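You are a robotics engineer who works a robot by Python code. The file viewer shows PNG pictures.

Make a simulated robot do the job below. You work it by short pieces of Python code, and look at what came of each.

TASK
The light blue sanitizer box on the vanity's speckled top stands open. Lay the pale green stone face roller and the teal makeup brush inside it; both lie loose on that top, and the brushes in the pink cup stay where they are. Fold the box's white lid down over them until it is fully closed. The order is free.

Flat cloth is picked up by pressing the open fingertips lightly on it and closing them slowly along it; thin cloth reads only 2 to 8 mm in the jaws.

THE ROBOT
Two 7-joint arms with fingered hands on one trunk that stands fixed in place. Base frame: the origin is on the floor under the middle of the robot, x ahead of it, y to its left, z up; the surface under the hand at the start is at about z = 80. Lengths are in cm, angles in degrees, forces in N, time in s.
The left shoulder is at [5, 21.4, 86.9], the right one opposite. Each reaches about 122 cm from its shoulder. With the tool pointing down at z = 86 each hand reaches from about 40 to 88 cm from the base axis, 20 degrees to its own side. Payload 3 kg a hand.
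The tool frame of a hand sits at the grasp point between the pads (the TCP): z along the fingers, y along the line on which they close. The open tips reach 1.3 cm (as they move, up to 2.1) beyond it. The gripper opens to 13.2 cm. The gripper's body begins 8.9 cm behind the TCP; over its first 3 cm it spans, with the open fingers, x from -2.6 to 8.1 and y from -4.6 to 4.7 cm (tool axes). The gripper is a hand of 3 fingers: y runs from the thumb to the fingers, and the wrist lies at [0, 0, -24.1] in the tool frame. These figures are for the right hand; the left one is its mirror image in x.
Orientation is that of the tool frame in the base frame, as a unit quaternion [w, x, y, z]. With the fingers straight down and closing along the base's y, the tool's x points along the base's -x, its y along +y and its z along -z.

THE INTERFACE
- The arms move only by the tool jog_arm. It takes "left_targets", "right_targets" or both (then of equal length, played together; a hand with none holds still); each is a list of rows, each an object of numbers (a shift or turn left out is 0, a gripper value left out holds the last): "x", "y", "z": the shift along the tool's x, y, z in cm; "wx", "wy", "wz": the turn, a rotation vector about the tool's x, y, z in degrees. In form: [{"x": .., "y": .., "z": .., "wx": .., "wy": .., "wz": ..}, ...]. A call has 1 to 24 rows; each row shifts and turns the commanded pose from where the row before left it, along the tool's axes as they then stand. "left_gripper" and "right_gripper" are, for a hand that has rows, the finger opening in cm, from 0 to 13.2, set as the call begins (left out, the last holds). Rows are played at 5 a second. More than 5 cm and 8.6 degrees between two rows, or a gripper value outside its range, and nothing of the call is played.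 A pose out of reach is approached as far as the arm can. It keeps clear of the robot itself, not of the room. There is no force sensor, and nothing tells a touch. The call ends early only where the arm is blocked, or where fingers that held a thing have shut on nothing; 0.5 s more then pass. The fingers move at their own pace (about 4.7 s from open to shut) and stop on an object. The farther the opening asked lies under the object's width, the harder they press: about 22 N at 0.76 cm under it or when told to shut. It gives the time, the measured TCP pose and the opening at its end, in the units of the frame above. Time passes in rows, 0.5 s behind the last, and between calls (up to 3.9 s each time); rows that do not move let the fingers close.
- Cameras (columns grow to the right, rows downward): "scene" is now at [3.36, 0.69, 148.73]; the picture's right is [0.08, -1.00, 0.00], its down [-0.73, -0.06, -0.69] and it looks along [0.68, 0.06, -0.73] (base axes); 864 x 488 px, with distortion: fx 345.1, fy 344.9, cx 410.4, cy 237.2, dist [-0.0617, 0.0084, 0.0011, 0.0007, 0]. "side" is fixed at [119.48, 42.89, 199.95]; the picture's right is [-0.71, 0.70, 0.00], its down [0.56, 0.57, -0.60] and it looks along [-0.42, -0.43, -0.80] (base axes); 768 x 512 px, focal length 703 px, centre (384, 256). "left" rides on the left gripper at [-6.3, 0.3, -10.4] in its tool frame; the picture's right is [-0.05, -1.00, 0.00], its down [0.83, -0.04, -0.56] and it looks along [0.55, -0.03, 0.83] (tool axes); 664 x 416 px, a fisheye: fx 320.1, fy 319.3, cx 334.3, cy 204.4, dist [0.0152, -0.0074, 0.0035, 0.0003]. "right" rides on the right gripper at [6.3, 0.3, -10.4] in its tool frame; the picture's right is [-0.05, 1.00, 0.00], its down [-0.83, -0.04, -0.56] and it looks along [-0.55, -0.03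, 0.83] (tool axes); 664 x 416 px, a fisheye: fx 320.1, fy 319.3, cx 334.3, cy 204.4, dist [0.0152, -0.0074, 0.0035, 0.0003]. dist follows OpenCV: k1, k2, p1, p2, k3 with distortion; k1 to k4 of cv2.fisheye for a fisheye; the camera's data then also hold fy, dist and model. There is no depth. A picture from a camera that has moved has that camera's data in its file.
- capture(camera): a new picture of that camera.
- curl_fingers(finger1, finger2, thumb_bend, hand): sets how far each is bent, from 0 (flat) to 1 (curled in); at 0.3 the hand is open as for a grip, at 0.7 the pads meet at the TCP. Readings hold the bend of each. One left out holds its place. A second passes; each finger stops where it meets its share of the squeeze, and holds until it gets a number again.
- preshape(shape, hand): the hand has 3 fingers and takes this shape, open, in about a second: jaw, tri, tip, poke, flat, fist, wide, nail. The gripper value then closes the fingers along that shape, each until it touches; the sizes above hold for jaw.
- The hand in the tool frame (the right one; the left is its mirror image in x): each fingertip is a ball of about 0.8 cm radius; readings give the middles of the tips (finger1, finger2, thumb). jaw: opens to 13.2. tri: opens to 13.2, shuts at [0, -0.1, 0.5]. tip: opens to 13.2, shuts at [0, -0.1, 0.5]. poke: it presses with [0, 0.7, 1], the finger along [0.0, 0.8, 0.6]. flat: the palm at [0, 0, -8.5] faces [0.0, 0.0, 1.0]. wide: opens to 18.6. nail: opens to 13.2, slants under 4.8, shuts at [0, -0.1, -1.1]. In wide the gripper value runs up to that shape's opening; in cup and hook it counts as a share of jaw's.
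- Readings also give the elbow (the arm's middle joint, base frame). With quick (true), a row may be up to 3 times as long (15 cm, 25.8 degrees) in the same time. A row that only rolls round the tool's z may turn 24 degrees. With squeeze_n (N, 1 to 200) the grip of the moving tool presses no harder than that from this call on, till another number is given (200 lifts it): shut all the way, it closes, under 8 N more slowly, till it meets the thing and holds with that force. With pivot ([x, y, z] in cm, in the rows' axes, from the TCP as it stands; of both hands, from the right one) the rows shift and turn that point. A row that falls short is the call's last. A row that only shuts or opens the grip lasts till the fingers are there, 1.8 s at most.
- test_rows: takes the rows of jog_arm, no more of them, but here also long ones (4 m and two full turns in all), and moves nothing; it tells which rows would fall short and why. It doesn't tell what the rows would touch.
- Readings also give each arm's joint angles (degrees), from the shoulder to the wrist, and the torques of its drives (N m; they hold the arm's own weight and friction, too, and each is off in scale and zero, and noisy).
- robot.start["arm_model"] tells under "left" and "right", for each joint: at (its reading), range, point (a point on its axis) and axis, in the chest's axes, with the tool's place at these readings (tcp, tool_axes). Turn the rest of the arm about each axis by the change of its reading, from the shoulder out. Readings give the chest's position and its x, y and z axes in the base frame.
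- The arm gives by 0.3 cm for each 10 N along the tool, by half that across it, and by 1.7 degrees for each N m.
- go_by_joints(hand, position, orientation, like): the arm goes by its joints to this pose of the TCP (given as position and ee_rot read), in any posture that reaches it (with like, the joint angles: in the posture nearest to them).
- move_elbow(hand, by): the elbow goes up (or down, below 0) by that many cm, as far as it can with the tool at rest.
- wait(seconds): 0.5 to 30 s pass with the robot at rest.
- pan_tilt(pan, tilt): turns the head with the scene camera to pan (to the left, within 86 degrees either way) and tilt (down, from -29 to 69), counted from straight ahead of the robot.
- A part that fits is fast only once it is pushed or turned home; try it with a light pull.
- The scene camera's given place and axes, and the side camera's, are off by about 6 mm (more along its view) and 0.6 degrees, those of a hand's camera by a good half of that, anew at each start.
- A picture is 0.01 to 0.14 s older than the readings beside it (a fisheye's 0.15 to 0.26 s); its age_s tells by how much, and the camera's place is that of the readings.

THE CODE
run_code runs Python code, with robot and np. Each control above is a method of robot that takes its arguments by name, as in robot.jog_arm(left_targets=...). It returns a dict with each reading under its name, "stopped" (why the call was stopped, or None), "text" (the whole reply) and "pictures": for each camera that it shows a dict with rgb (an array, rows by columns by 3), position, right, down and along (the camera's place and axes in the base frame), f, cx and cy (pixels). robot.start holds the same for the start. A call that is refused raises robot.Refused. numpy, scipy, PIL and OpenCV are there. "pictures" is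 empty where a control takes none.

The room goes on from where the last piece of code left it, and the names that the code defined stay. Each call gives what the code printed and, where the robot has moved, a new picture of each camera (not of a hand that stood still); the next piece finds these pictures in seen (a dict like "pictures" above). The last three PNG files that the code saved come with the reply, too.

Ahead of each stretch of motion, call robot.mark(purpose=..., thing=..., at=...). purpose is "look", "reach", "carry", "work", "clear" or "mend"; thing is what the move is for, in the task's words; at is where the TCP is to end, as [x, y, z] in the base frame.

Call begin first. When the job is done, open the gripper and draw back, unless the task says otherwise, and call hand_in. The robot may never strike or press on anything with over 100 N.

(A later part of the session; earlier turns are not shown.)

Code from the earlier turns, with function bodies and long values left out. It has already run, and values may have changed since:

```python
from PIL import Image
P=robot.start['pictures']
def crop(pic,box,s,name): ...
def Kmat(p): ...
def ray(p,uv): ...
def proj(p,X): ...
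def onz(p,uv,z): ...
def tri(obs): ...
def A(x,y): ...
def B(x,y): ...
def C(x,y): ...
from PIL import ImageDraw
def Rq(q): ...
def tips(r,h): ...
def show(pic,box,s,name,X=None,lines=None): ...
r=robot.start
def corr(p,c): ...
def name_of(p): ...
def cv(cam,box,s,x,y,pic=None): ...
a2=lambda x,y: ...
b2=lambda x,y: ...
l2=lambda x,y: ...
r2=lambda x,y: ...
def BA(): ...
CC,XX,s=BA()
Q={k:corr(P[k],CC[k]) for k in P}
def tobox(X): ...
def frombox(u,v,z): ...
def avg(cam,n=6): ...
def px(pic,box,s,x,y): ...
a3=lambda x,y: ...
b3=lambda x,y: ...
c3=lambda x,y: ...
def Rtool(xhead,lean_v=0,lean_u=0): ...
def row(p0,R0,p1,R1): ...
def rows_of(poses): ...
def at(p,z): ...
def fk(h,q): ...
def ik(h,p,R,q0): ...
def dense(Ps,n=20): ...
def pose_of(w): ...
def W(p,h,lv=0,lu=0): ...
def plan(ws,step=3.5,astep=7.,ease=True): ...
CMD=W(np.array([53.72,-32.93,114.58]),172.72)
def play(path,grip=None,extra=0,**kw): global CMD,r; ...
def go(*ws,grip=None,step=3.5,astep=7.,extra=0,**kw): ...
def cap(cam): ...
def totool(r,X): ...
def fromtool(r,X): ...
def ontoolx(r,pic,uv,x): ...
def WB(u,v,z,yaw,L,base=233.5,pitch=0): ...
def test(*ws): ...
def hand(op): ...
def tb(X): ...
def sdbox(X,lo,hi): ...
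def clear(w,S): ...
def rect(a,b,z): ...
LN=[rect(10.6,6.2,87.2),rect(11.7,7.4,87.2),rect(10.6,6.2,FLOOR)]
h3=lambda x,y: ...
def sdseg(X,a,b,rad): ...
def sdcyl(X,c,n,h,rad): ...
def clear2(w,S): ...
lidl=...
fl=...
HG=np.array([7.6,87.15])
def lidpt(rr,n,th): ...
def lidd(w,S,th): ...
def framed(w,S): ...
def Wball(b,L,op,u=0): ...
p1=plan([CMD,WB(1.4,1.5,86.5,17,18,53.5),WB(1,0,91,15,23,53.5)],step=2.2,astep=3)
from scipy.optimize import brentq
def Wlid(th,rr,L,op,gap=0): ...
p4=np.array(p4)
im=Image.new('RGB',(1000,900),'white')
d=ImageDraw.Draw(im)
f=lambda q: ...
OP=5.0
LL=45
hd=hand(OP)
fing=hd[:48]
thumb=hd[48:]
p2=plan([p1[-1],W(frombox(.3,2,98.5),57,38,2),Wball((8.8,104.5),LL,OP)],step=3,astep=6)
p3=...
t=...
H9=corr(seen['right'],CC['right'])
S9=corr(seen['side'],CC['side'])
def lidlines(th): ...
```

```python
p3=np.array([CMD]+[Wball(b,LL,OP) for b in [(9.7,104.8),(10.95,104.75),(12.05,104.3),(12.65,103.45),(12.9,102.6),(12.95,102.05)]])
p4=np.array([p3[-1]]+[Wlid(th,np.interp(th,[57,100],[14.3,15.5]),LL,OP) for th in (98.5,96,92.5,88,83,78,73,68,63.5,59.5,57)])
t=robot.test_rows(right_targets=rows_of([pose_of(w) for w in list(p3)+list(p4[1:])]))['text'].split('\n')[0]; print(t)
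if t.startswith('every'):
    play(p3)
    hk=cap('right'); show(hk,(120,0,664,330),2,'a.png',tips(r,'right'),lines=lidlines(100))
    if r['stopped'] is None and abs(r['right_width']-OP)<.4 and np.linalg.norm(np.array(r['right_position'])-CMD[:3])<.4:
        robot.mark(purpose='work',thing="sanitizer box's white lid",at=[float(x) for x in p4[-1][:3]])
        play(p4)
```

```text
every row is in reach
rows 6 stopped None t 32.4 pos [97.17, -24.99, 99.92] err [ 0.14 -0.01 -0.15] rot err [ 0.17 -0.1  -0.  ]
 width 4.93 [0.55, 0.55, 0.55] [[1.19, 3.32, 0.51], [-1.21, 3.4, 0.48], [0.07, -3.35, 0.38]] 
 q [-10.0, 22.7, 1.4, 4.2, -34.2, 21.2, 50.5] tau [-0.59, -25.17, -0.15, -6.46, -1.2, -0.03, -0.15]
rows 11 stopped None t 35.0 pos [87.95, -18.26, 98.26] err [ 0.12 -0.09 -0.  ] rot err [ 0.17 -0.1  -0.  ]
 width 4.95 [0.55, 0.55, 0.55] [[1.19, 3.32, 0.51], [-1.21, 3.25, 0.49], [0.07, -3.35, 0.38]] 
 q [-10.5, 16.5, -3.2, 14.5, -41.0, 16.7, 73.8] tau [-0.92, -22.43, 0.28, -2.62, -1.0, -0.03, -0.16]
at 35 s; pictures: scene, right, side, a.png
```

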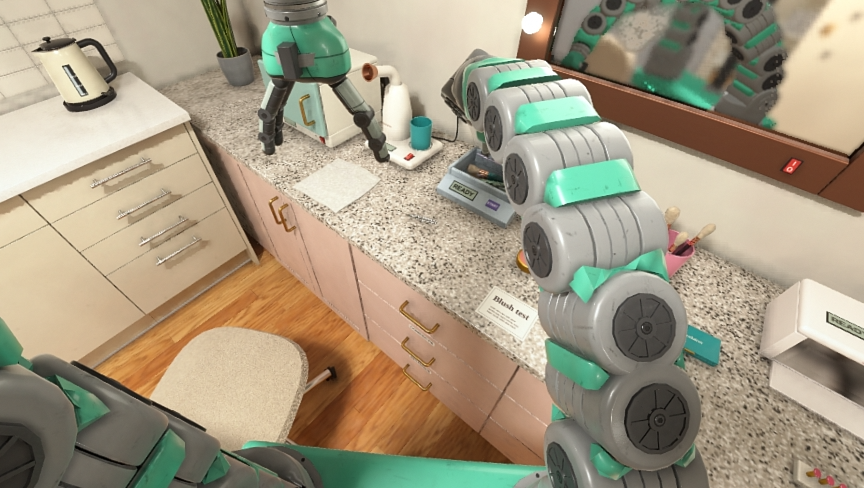

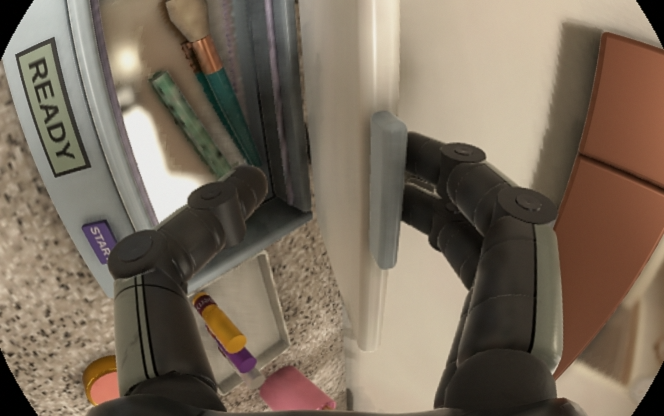

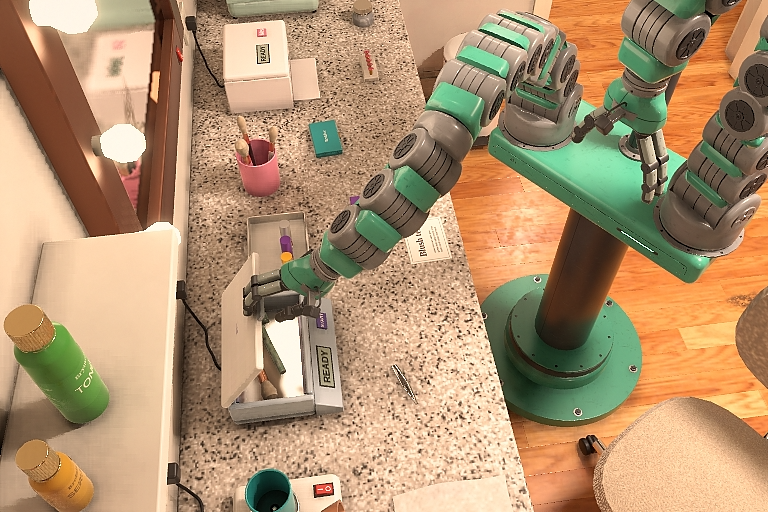

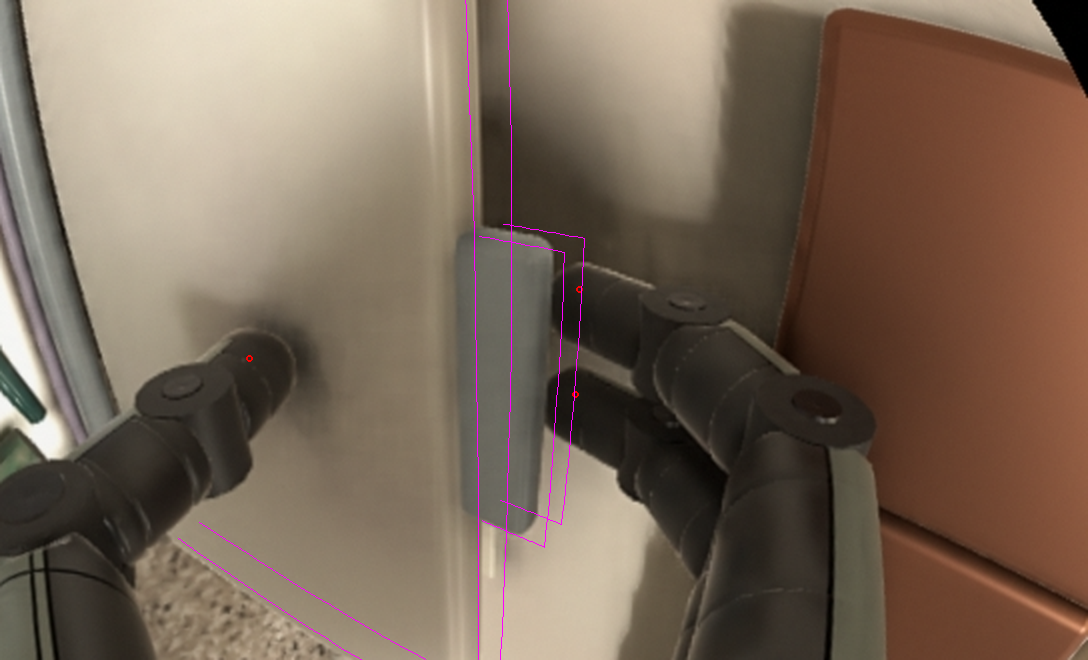

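```python
r10=r; H10=corr(seen['right'],CC['right']); S10=corr(seen['side'],CC['side'])
show(H10,(0,0,664,416),2,'a.png',tips(r,'right'),lines=lidlines(57)+LN[:2])
show(S10,(170,230,360,440),5,'b.png',tips(r,'right'),lines=lidlines(57)+LN[:2])
ths=[55,51.5,46.5,41,35.5,30,24.5,19,14,9.5,6,3.2,1.2,0]
p5=[CMD]+[Wlid(th,np.interp(th,[0,57],[13.5,14.3]),np.interp(th,[0,57],[26,45]),OP) for th in ths]
w=p5[-1].copy(); w[2]-=.25; p5.append(w); p5=np.array(p5)
for th,w in zip(ths+[0],p5[1:]):
    p,R=pose_of(w); X=tb(thumb[:,:3]@R.T+p); print(th,tobox(w[:3]),'thumb',X[0],'lowest %.1f'%(X[:,2]-thumb[:,3]).min(),'to lid %.1f'%lidd(w,thumb,th))
print(robot.test_rows(right_targets=rows_of([pose_of(w) for w in p5]))['text'])
```

```text
55 [-0.   -1.64 98.05] thumb [-0.   -3.69 95.35] lowest 94.5 to lid 3.8
51.5 [-0.   -2.42 97.65] thumb [-0.   -4.52 94.99] lowest 94.2 to lid 3.8
46.5 [-0.   -3.48 96.99] thumb [ 0.   -5.66 94.4 ] lowest 93.6 to lid 3.9
41 [ 0.   -4.56 96.19] thumb [ 0.   -6.82 93.66] lowest 92.8 to lid 3.8
35.5 [ 0.   -5.53 95.3 ] thumb [ 0.   -7.87 92.85] lowest 92.0 to lid 3.7
30 [ 0.   -6.41 94.33] thumb [ 0.   -8.82 91.95] lowest 91.1 to lid 3.4
24.5 [ 0.   -7.17 93.3 ] thumb [ 0.   -9.66 91.  ] lowest 90.2 to lid 3.2
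19 [ 0.   -7.81 92.21] thumb [ -0.   -10.37  90.  ] lowest 89.2 to lid 2.9
14 [-0.   -8.29 91.18] thumb [ -0.   -10.92  89.05] lowest 88.2 to lid 2.7
9.5 [ 0.   -8.64 90.24] thumb [  0.   -11.32  88.17] lowest 87.4 to lid 2.6
6 [-0.   -8.84 89.49] thumb [ -0.   -11.57  87.48] lowest 86.7 to lid 2.5
3.2 [ 0.   -8.98 88.89] thumb [  0.   -11.73  86.92] lowest 86.1 to lid 2.5
1.2 [-0.   -9.05 88.46] thumb [ -0.   -11.83  86.52] lowest 85.7 to lid 2.5
0 [-0.   -9.09 88.2 ] thumb [ -0.   -11.88  86.28] lowest 85.5 to lid 2.5
0 [-0.   -9.09 87.95] thumb [ -0.   -11.88  86.03] lowest 85.2 to lid 2.6
every row is in reach
right fingertips at the last pose, as now bent (base frame): [[84.8, -14.4, 88.9], [83.3, -16.3, 88.9], [79.2, -11.8, 86.1]]
at 35 s; pictures: scene, side, a.png, b.png
```

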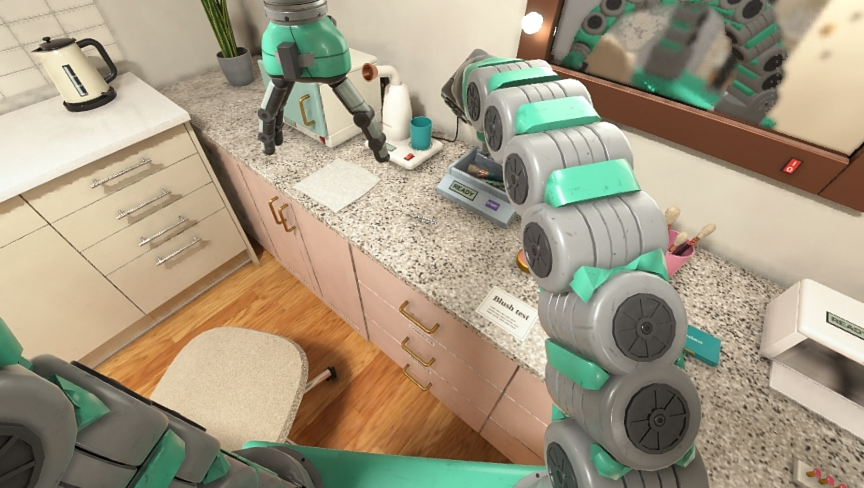

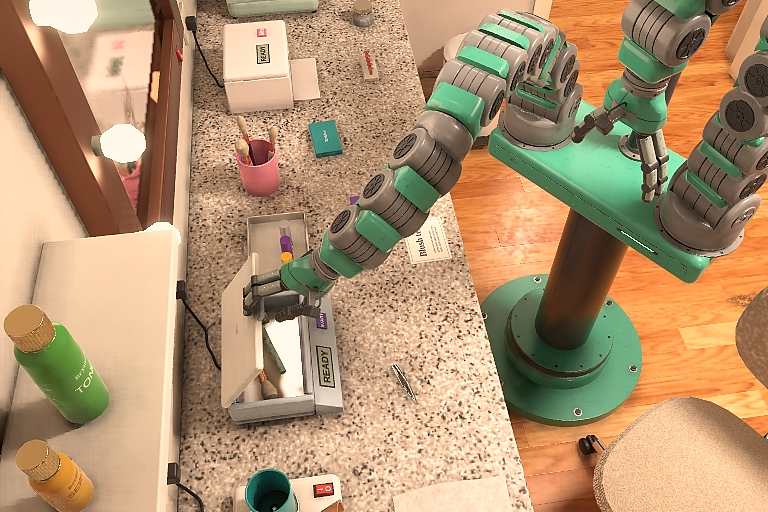

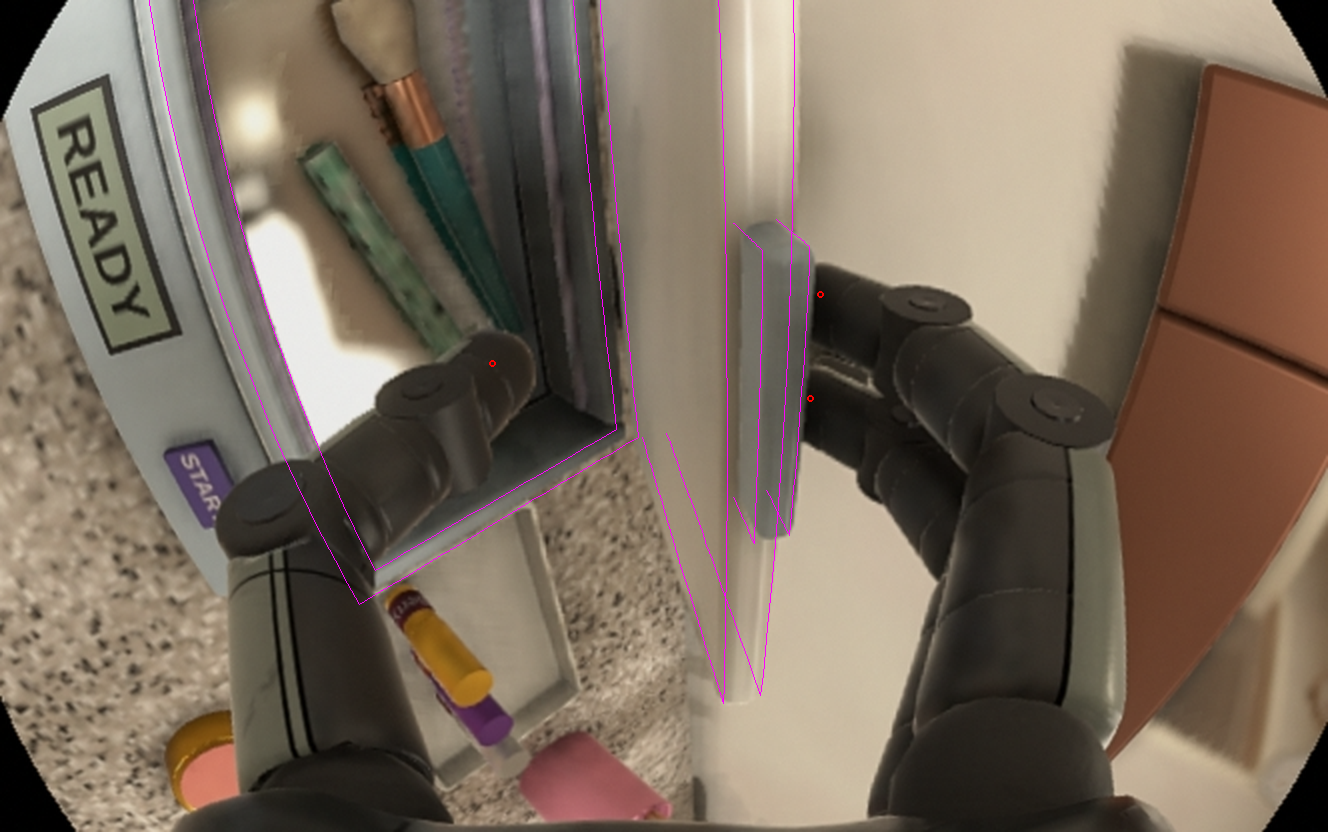

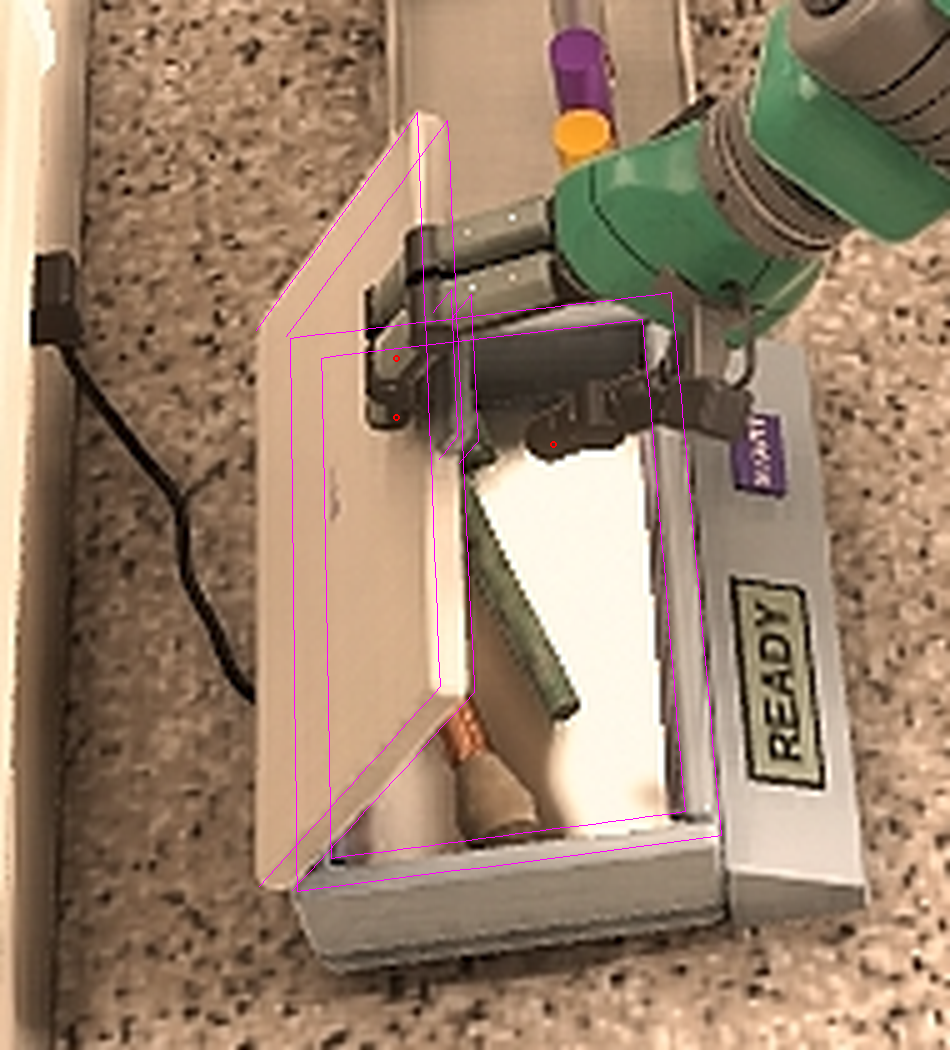

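```python
robot.mark(purpose='work',thing="sanitizer box's white lid",at=[float(x) for x in p5[-1][:3]])
play(p5); r11=r
H11=cap('right'); S11=cap('side')
show(H11,(0,0,664,416),2,'a.png',tips(r,'right'),lines=lidlines(0))
show(S11,(200,270,360,440),6,'b.png')
print([tobox(x) for x in tips(r,'right')])
```

```text
rows 15 stopped None t 38.5 pos [81.64, -13.33, 88.35] err [0.16 0.14 0.4 ] rot err [-0.64 -0.11  0.08]
 width 5.03 [0.54, 0.54, 0.55] [[1.23, 3.38, 0.53], [-1.25, 3.42, 0.53], [0.07, -3.35, 0.38]] 
 q [-18.0, 17.1, 3.0, 15.3, -29.9, 17.6, 64.5] tau [-0.17, -2.52, 0.9, 8.22, 0.0, 1.76, -0.12]
[array([ 1.43, -5.78, 89.39]), array([-1.05, -5.75, 89.41]), array([  0.28, -11.86,  86.51])]
at 38 s; pictures: scene, right, side, a.png, b.png
```

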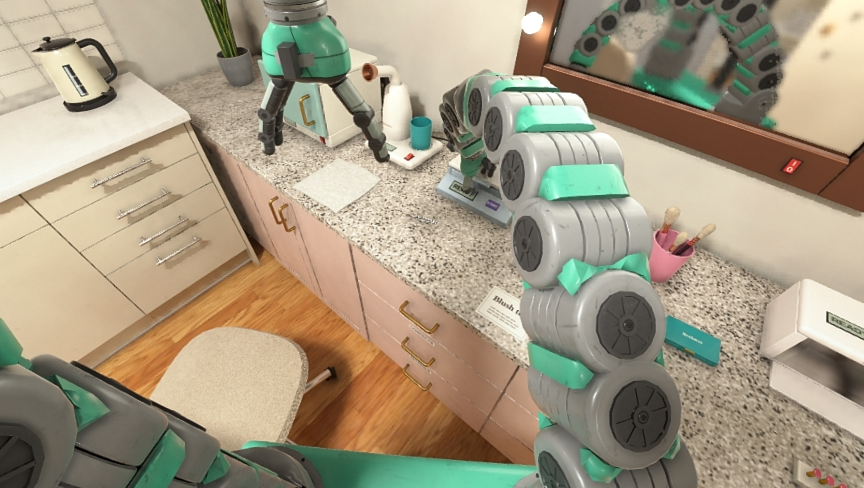

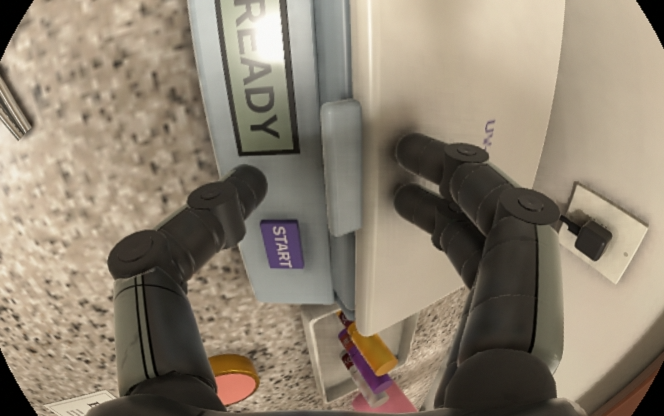

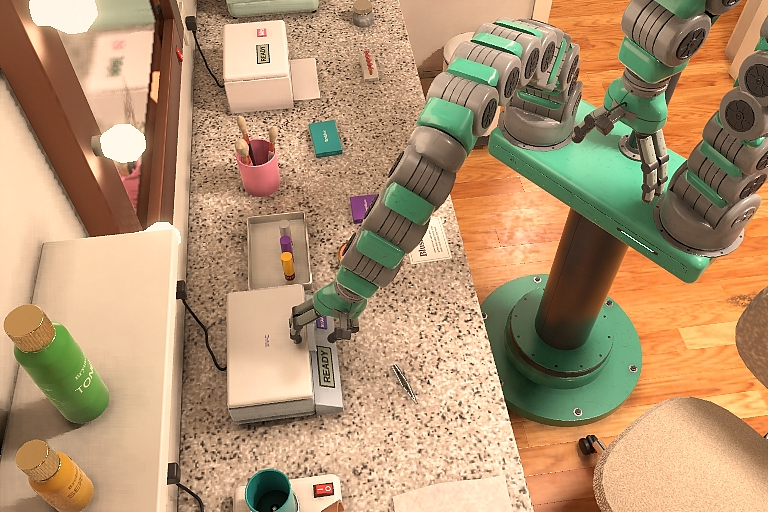

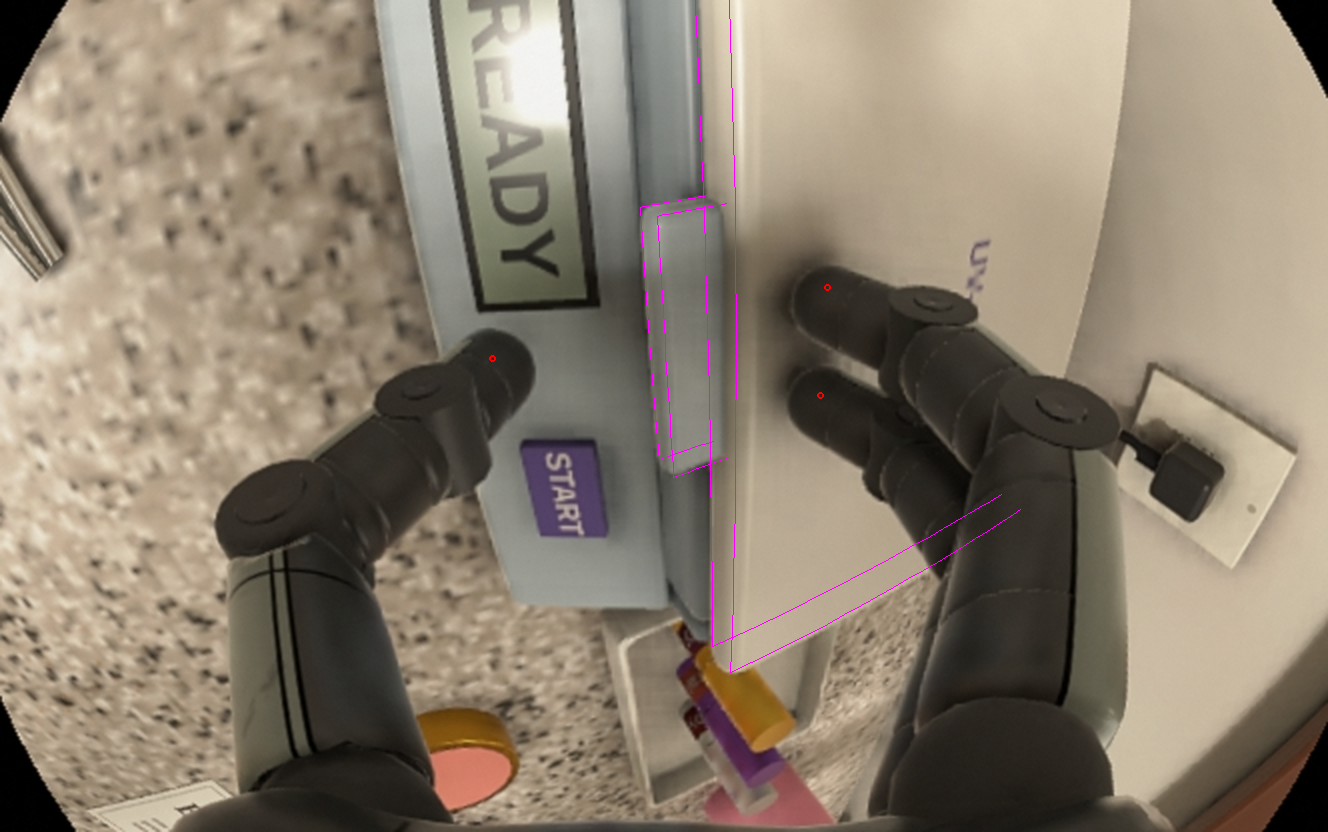

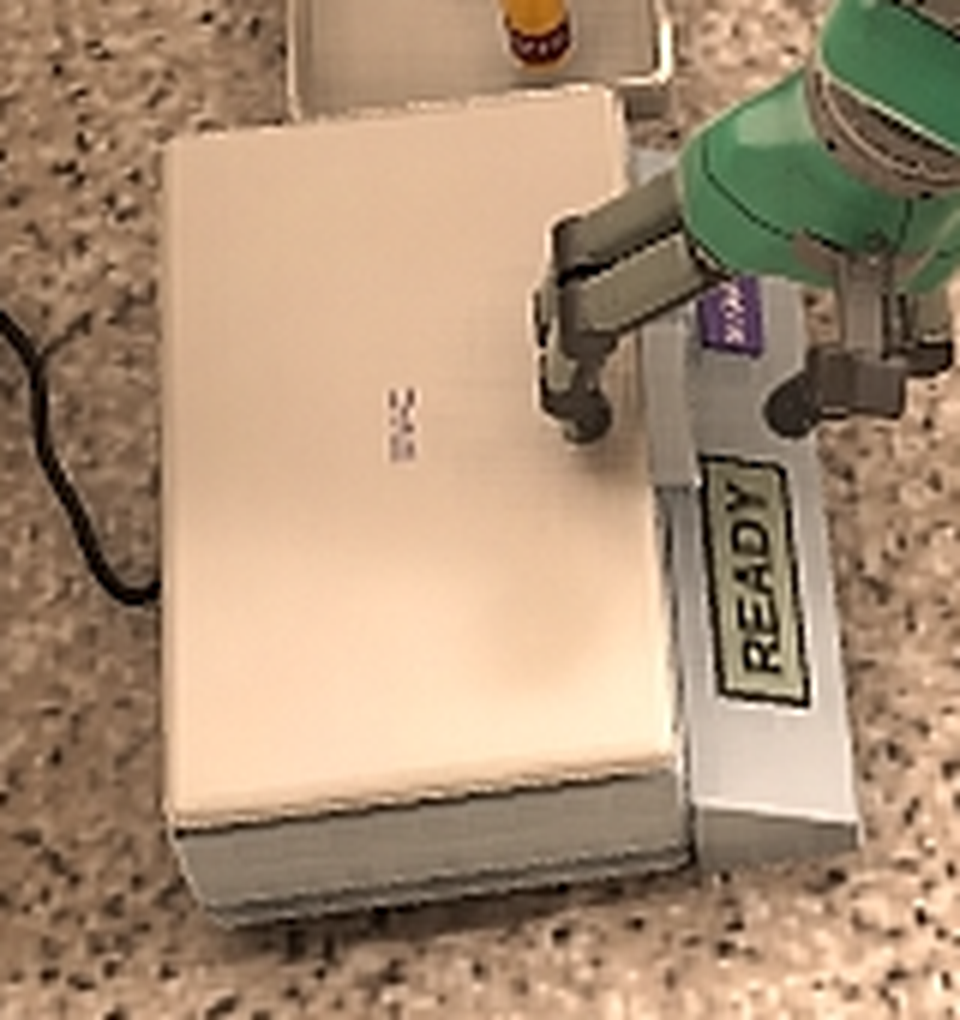

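```python
end=W(frombox(-8,-22,106),58,22,0)
path=plan([CMD,W(frombox(0,-10,93.5),53.5,26,0),end],step=3)
t=robot.test_rows(right_targets=rows_of([pose_of(w) for w in path]))['text'].split('\n')[0]; print(t)
if t.startswith('every'):
    robot.mark(purpose='clear',thing="sanitizer box's white lid",at=[float(x) for x in end[:3]])
    play(path,grip=13.2)
    H12=cap('right'); S12=cap('side')
    show(H12,(0,0,664,416),2,'a.png')
    show(S12,(200,270,360,440),6,'b.png')
    Image.fromarray(np.clip(np.abs(S12['rgb'].astype(int)-P['side']['rgb'])*2,0,255).astype(np.uint8)).save('c.png')
```

```text
every row is in reach
rows 10 stopped None t 41.1 pos [66.4, -12.3, 106.04] err [ 0.06 -0.08  0.04] rot err [-0.19  0.02 -0.03]
 width 13.07 [0.3, 0.3, 0.31] [[1.23, 7.4, 0.49], [-1.21, 7.4, 0.54], [0.03, -7.58, 0.43]] 
 q [-23.5, 7.7, 4.6, 19.4, -28.8, 22.7, 59.3] tau [-0.94, -19.32, -2.63, -2.62, -0.78, -0.32, -0.11]
at 41 s; pictures: scene, right, side, a.png, b.png, c.png
```

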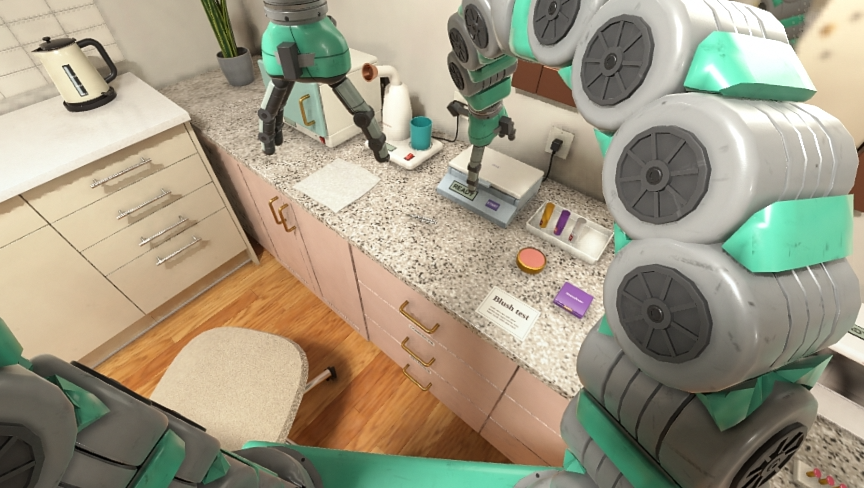

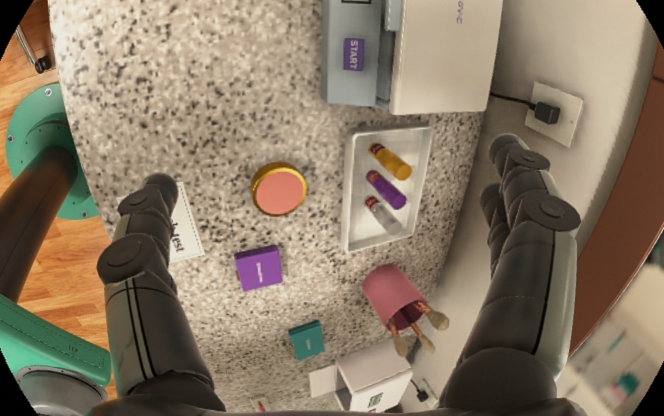

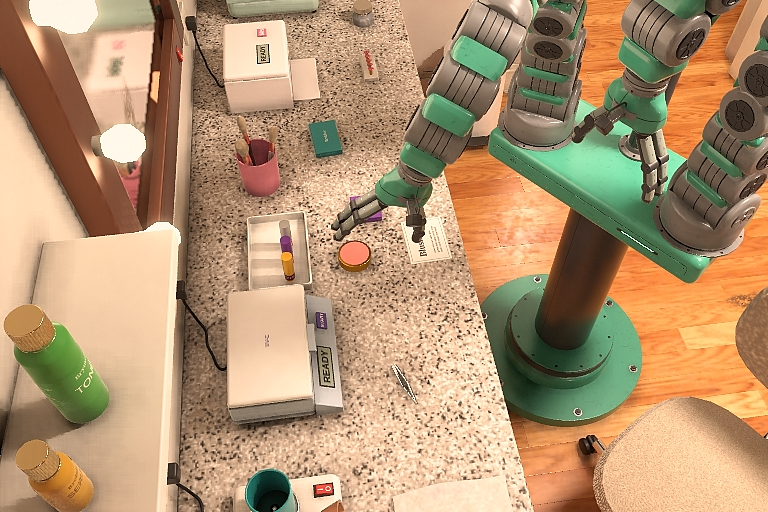

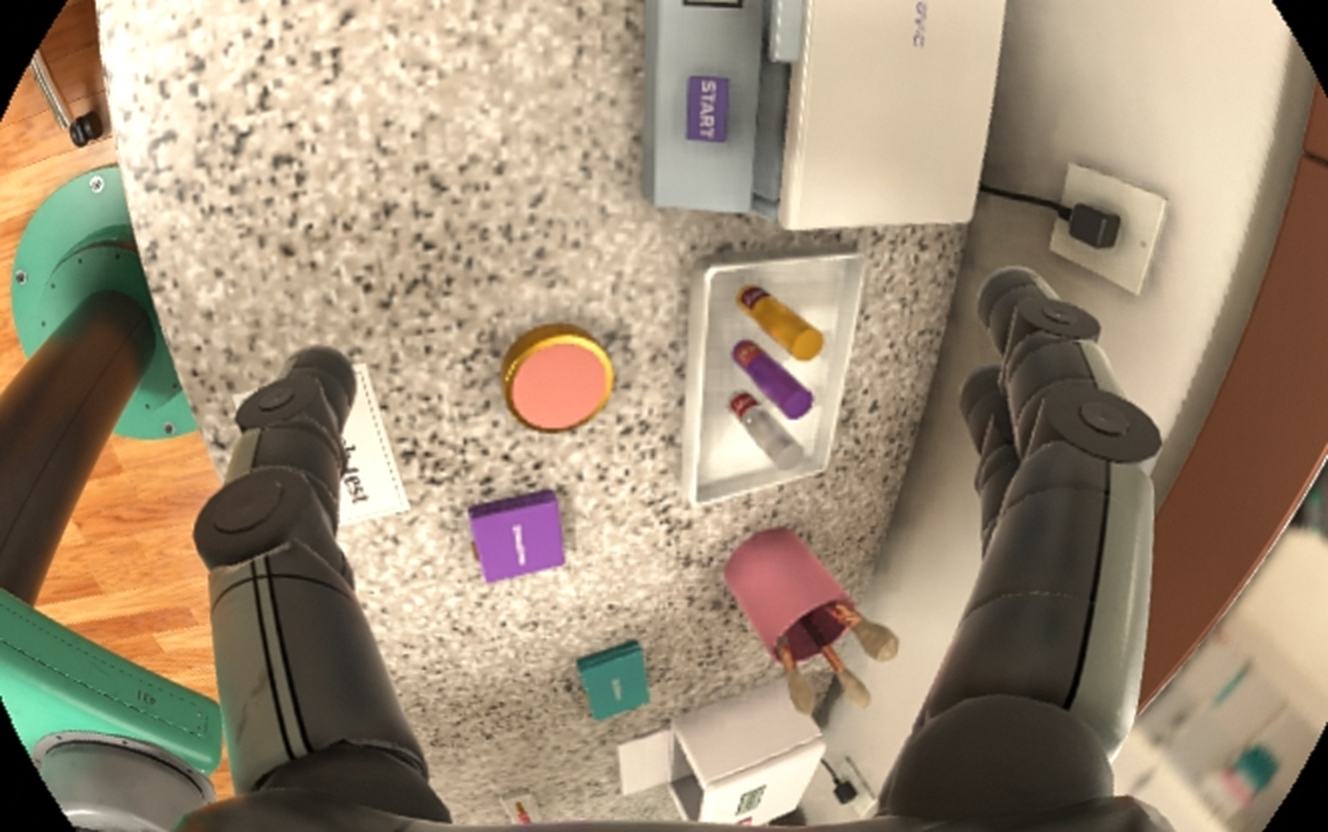

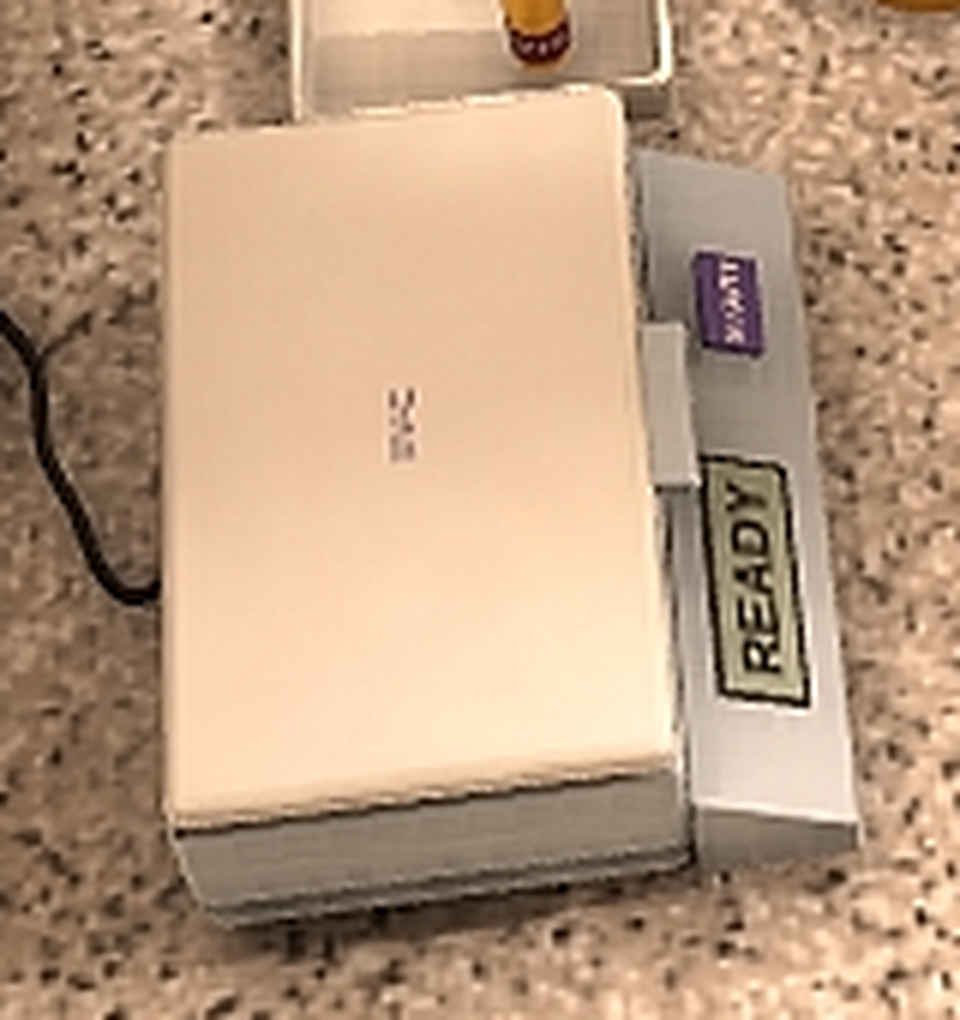

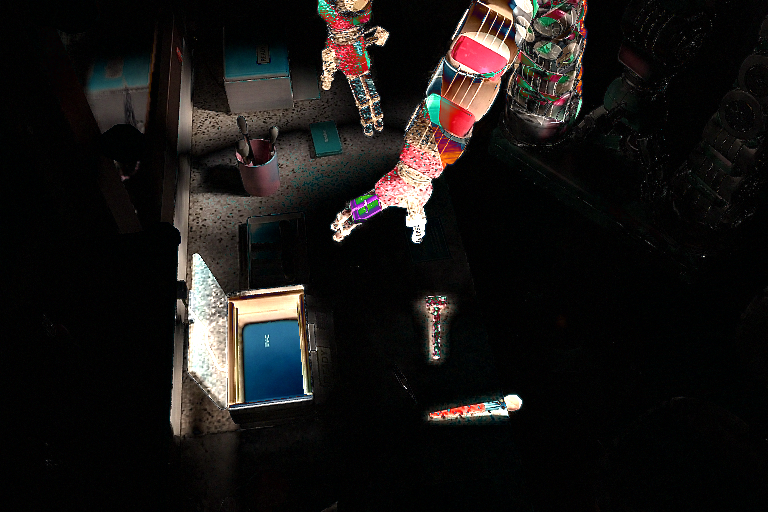

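Request:
hand_in()

```text
Handed in.
```

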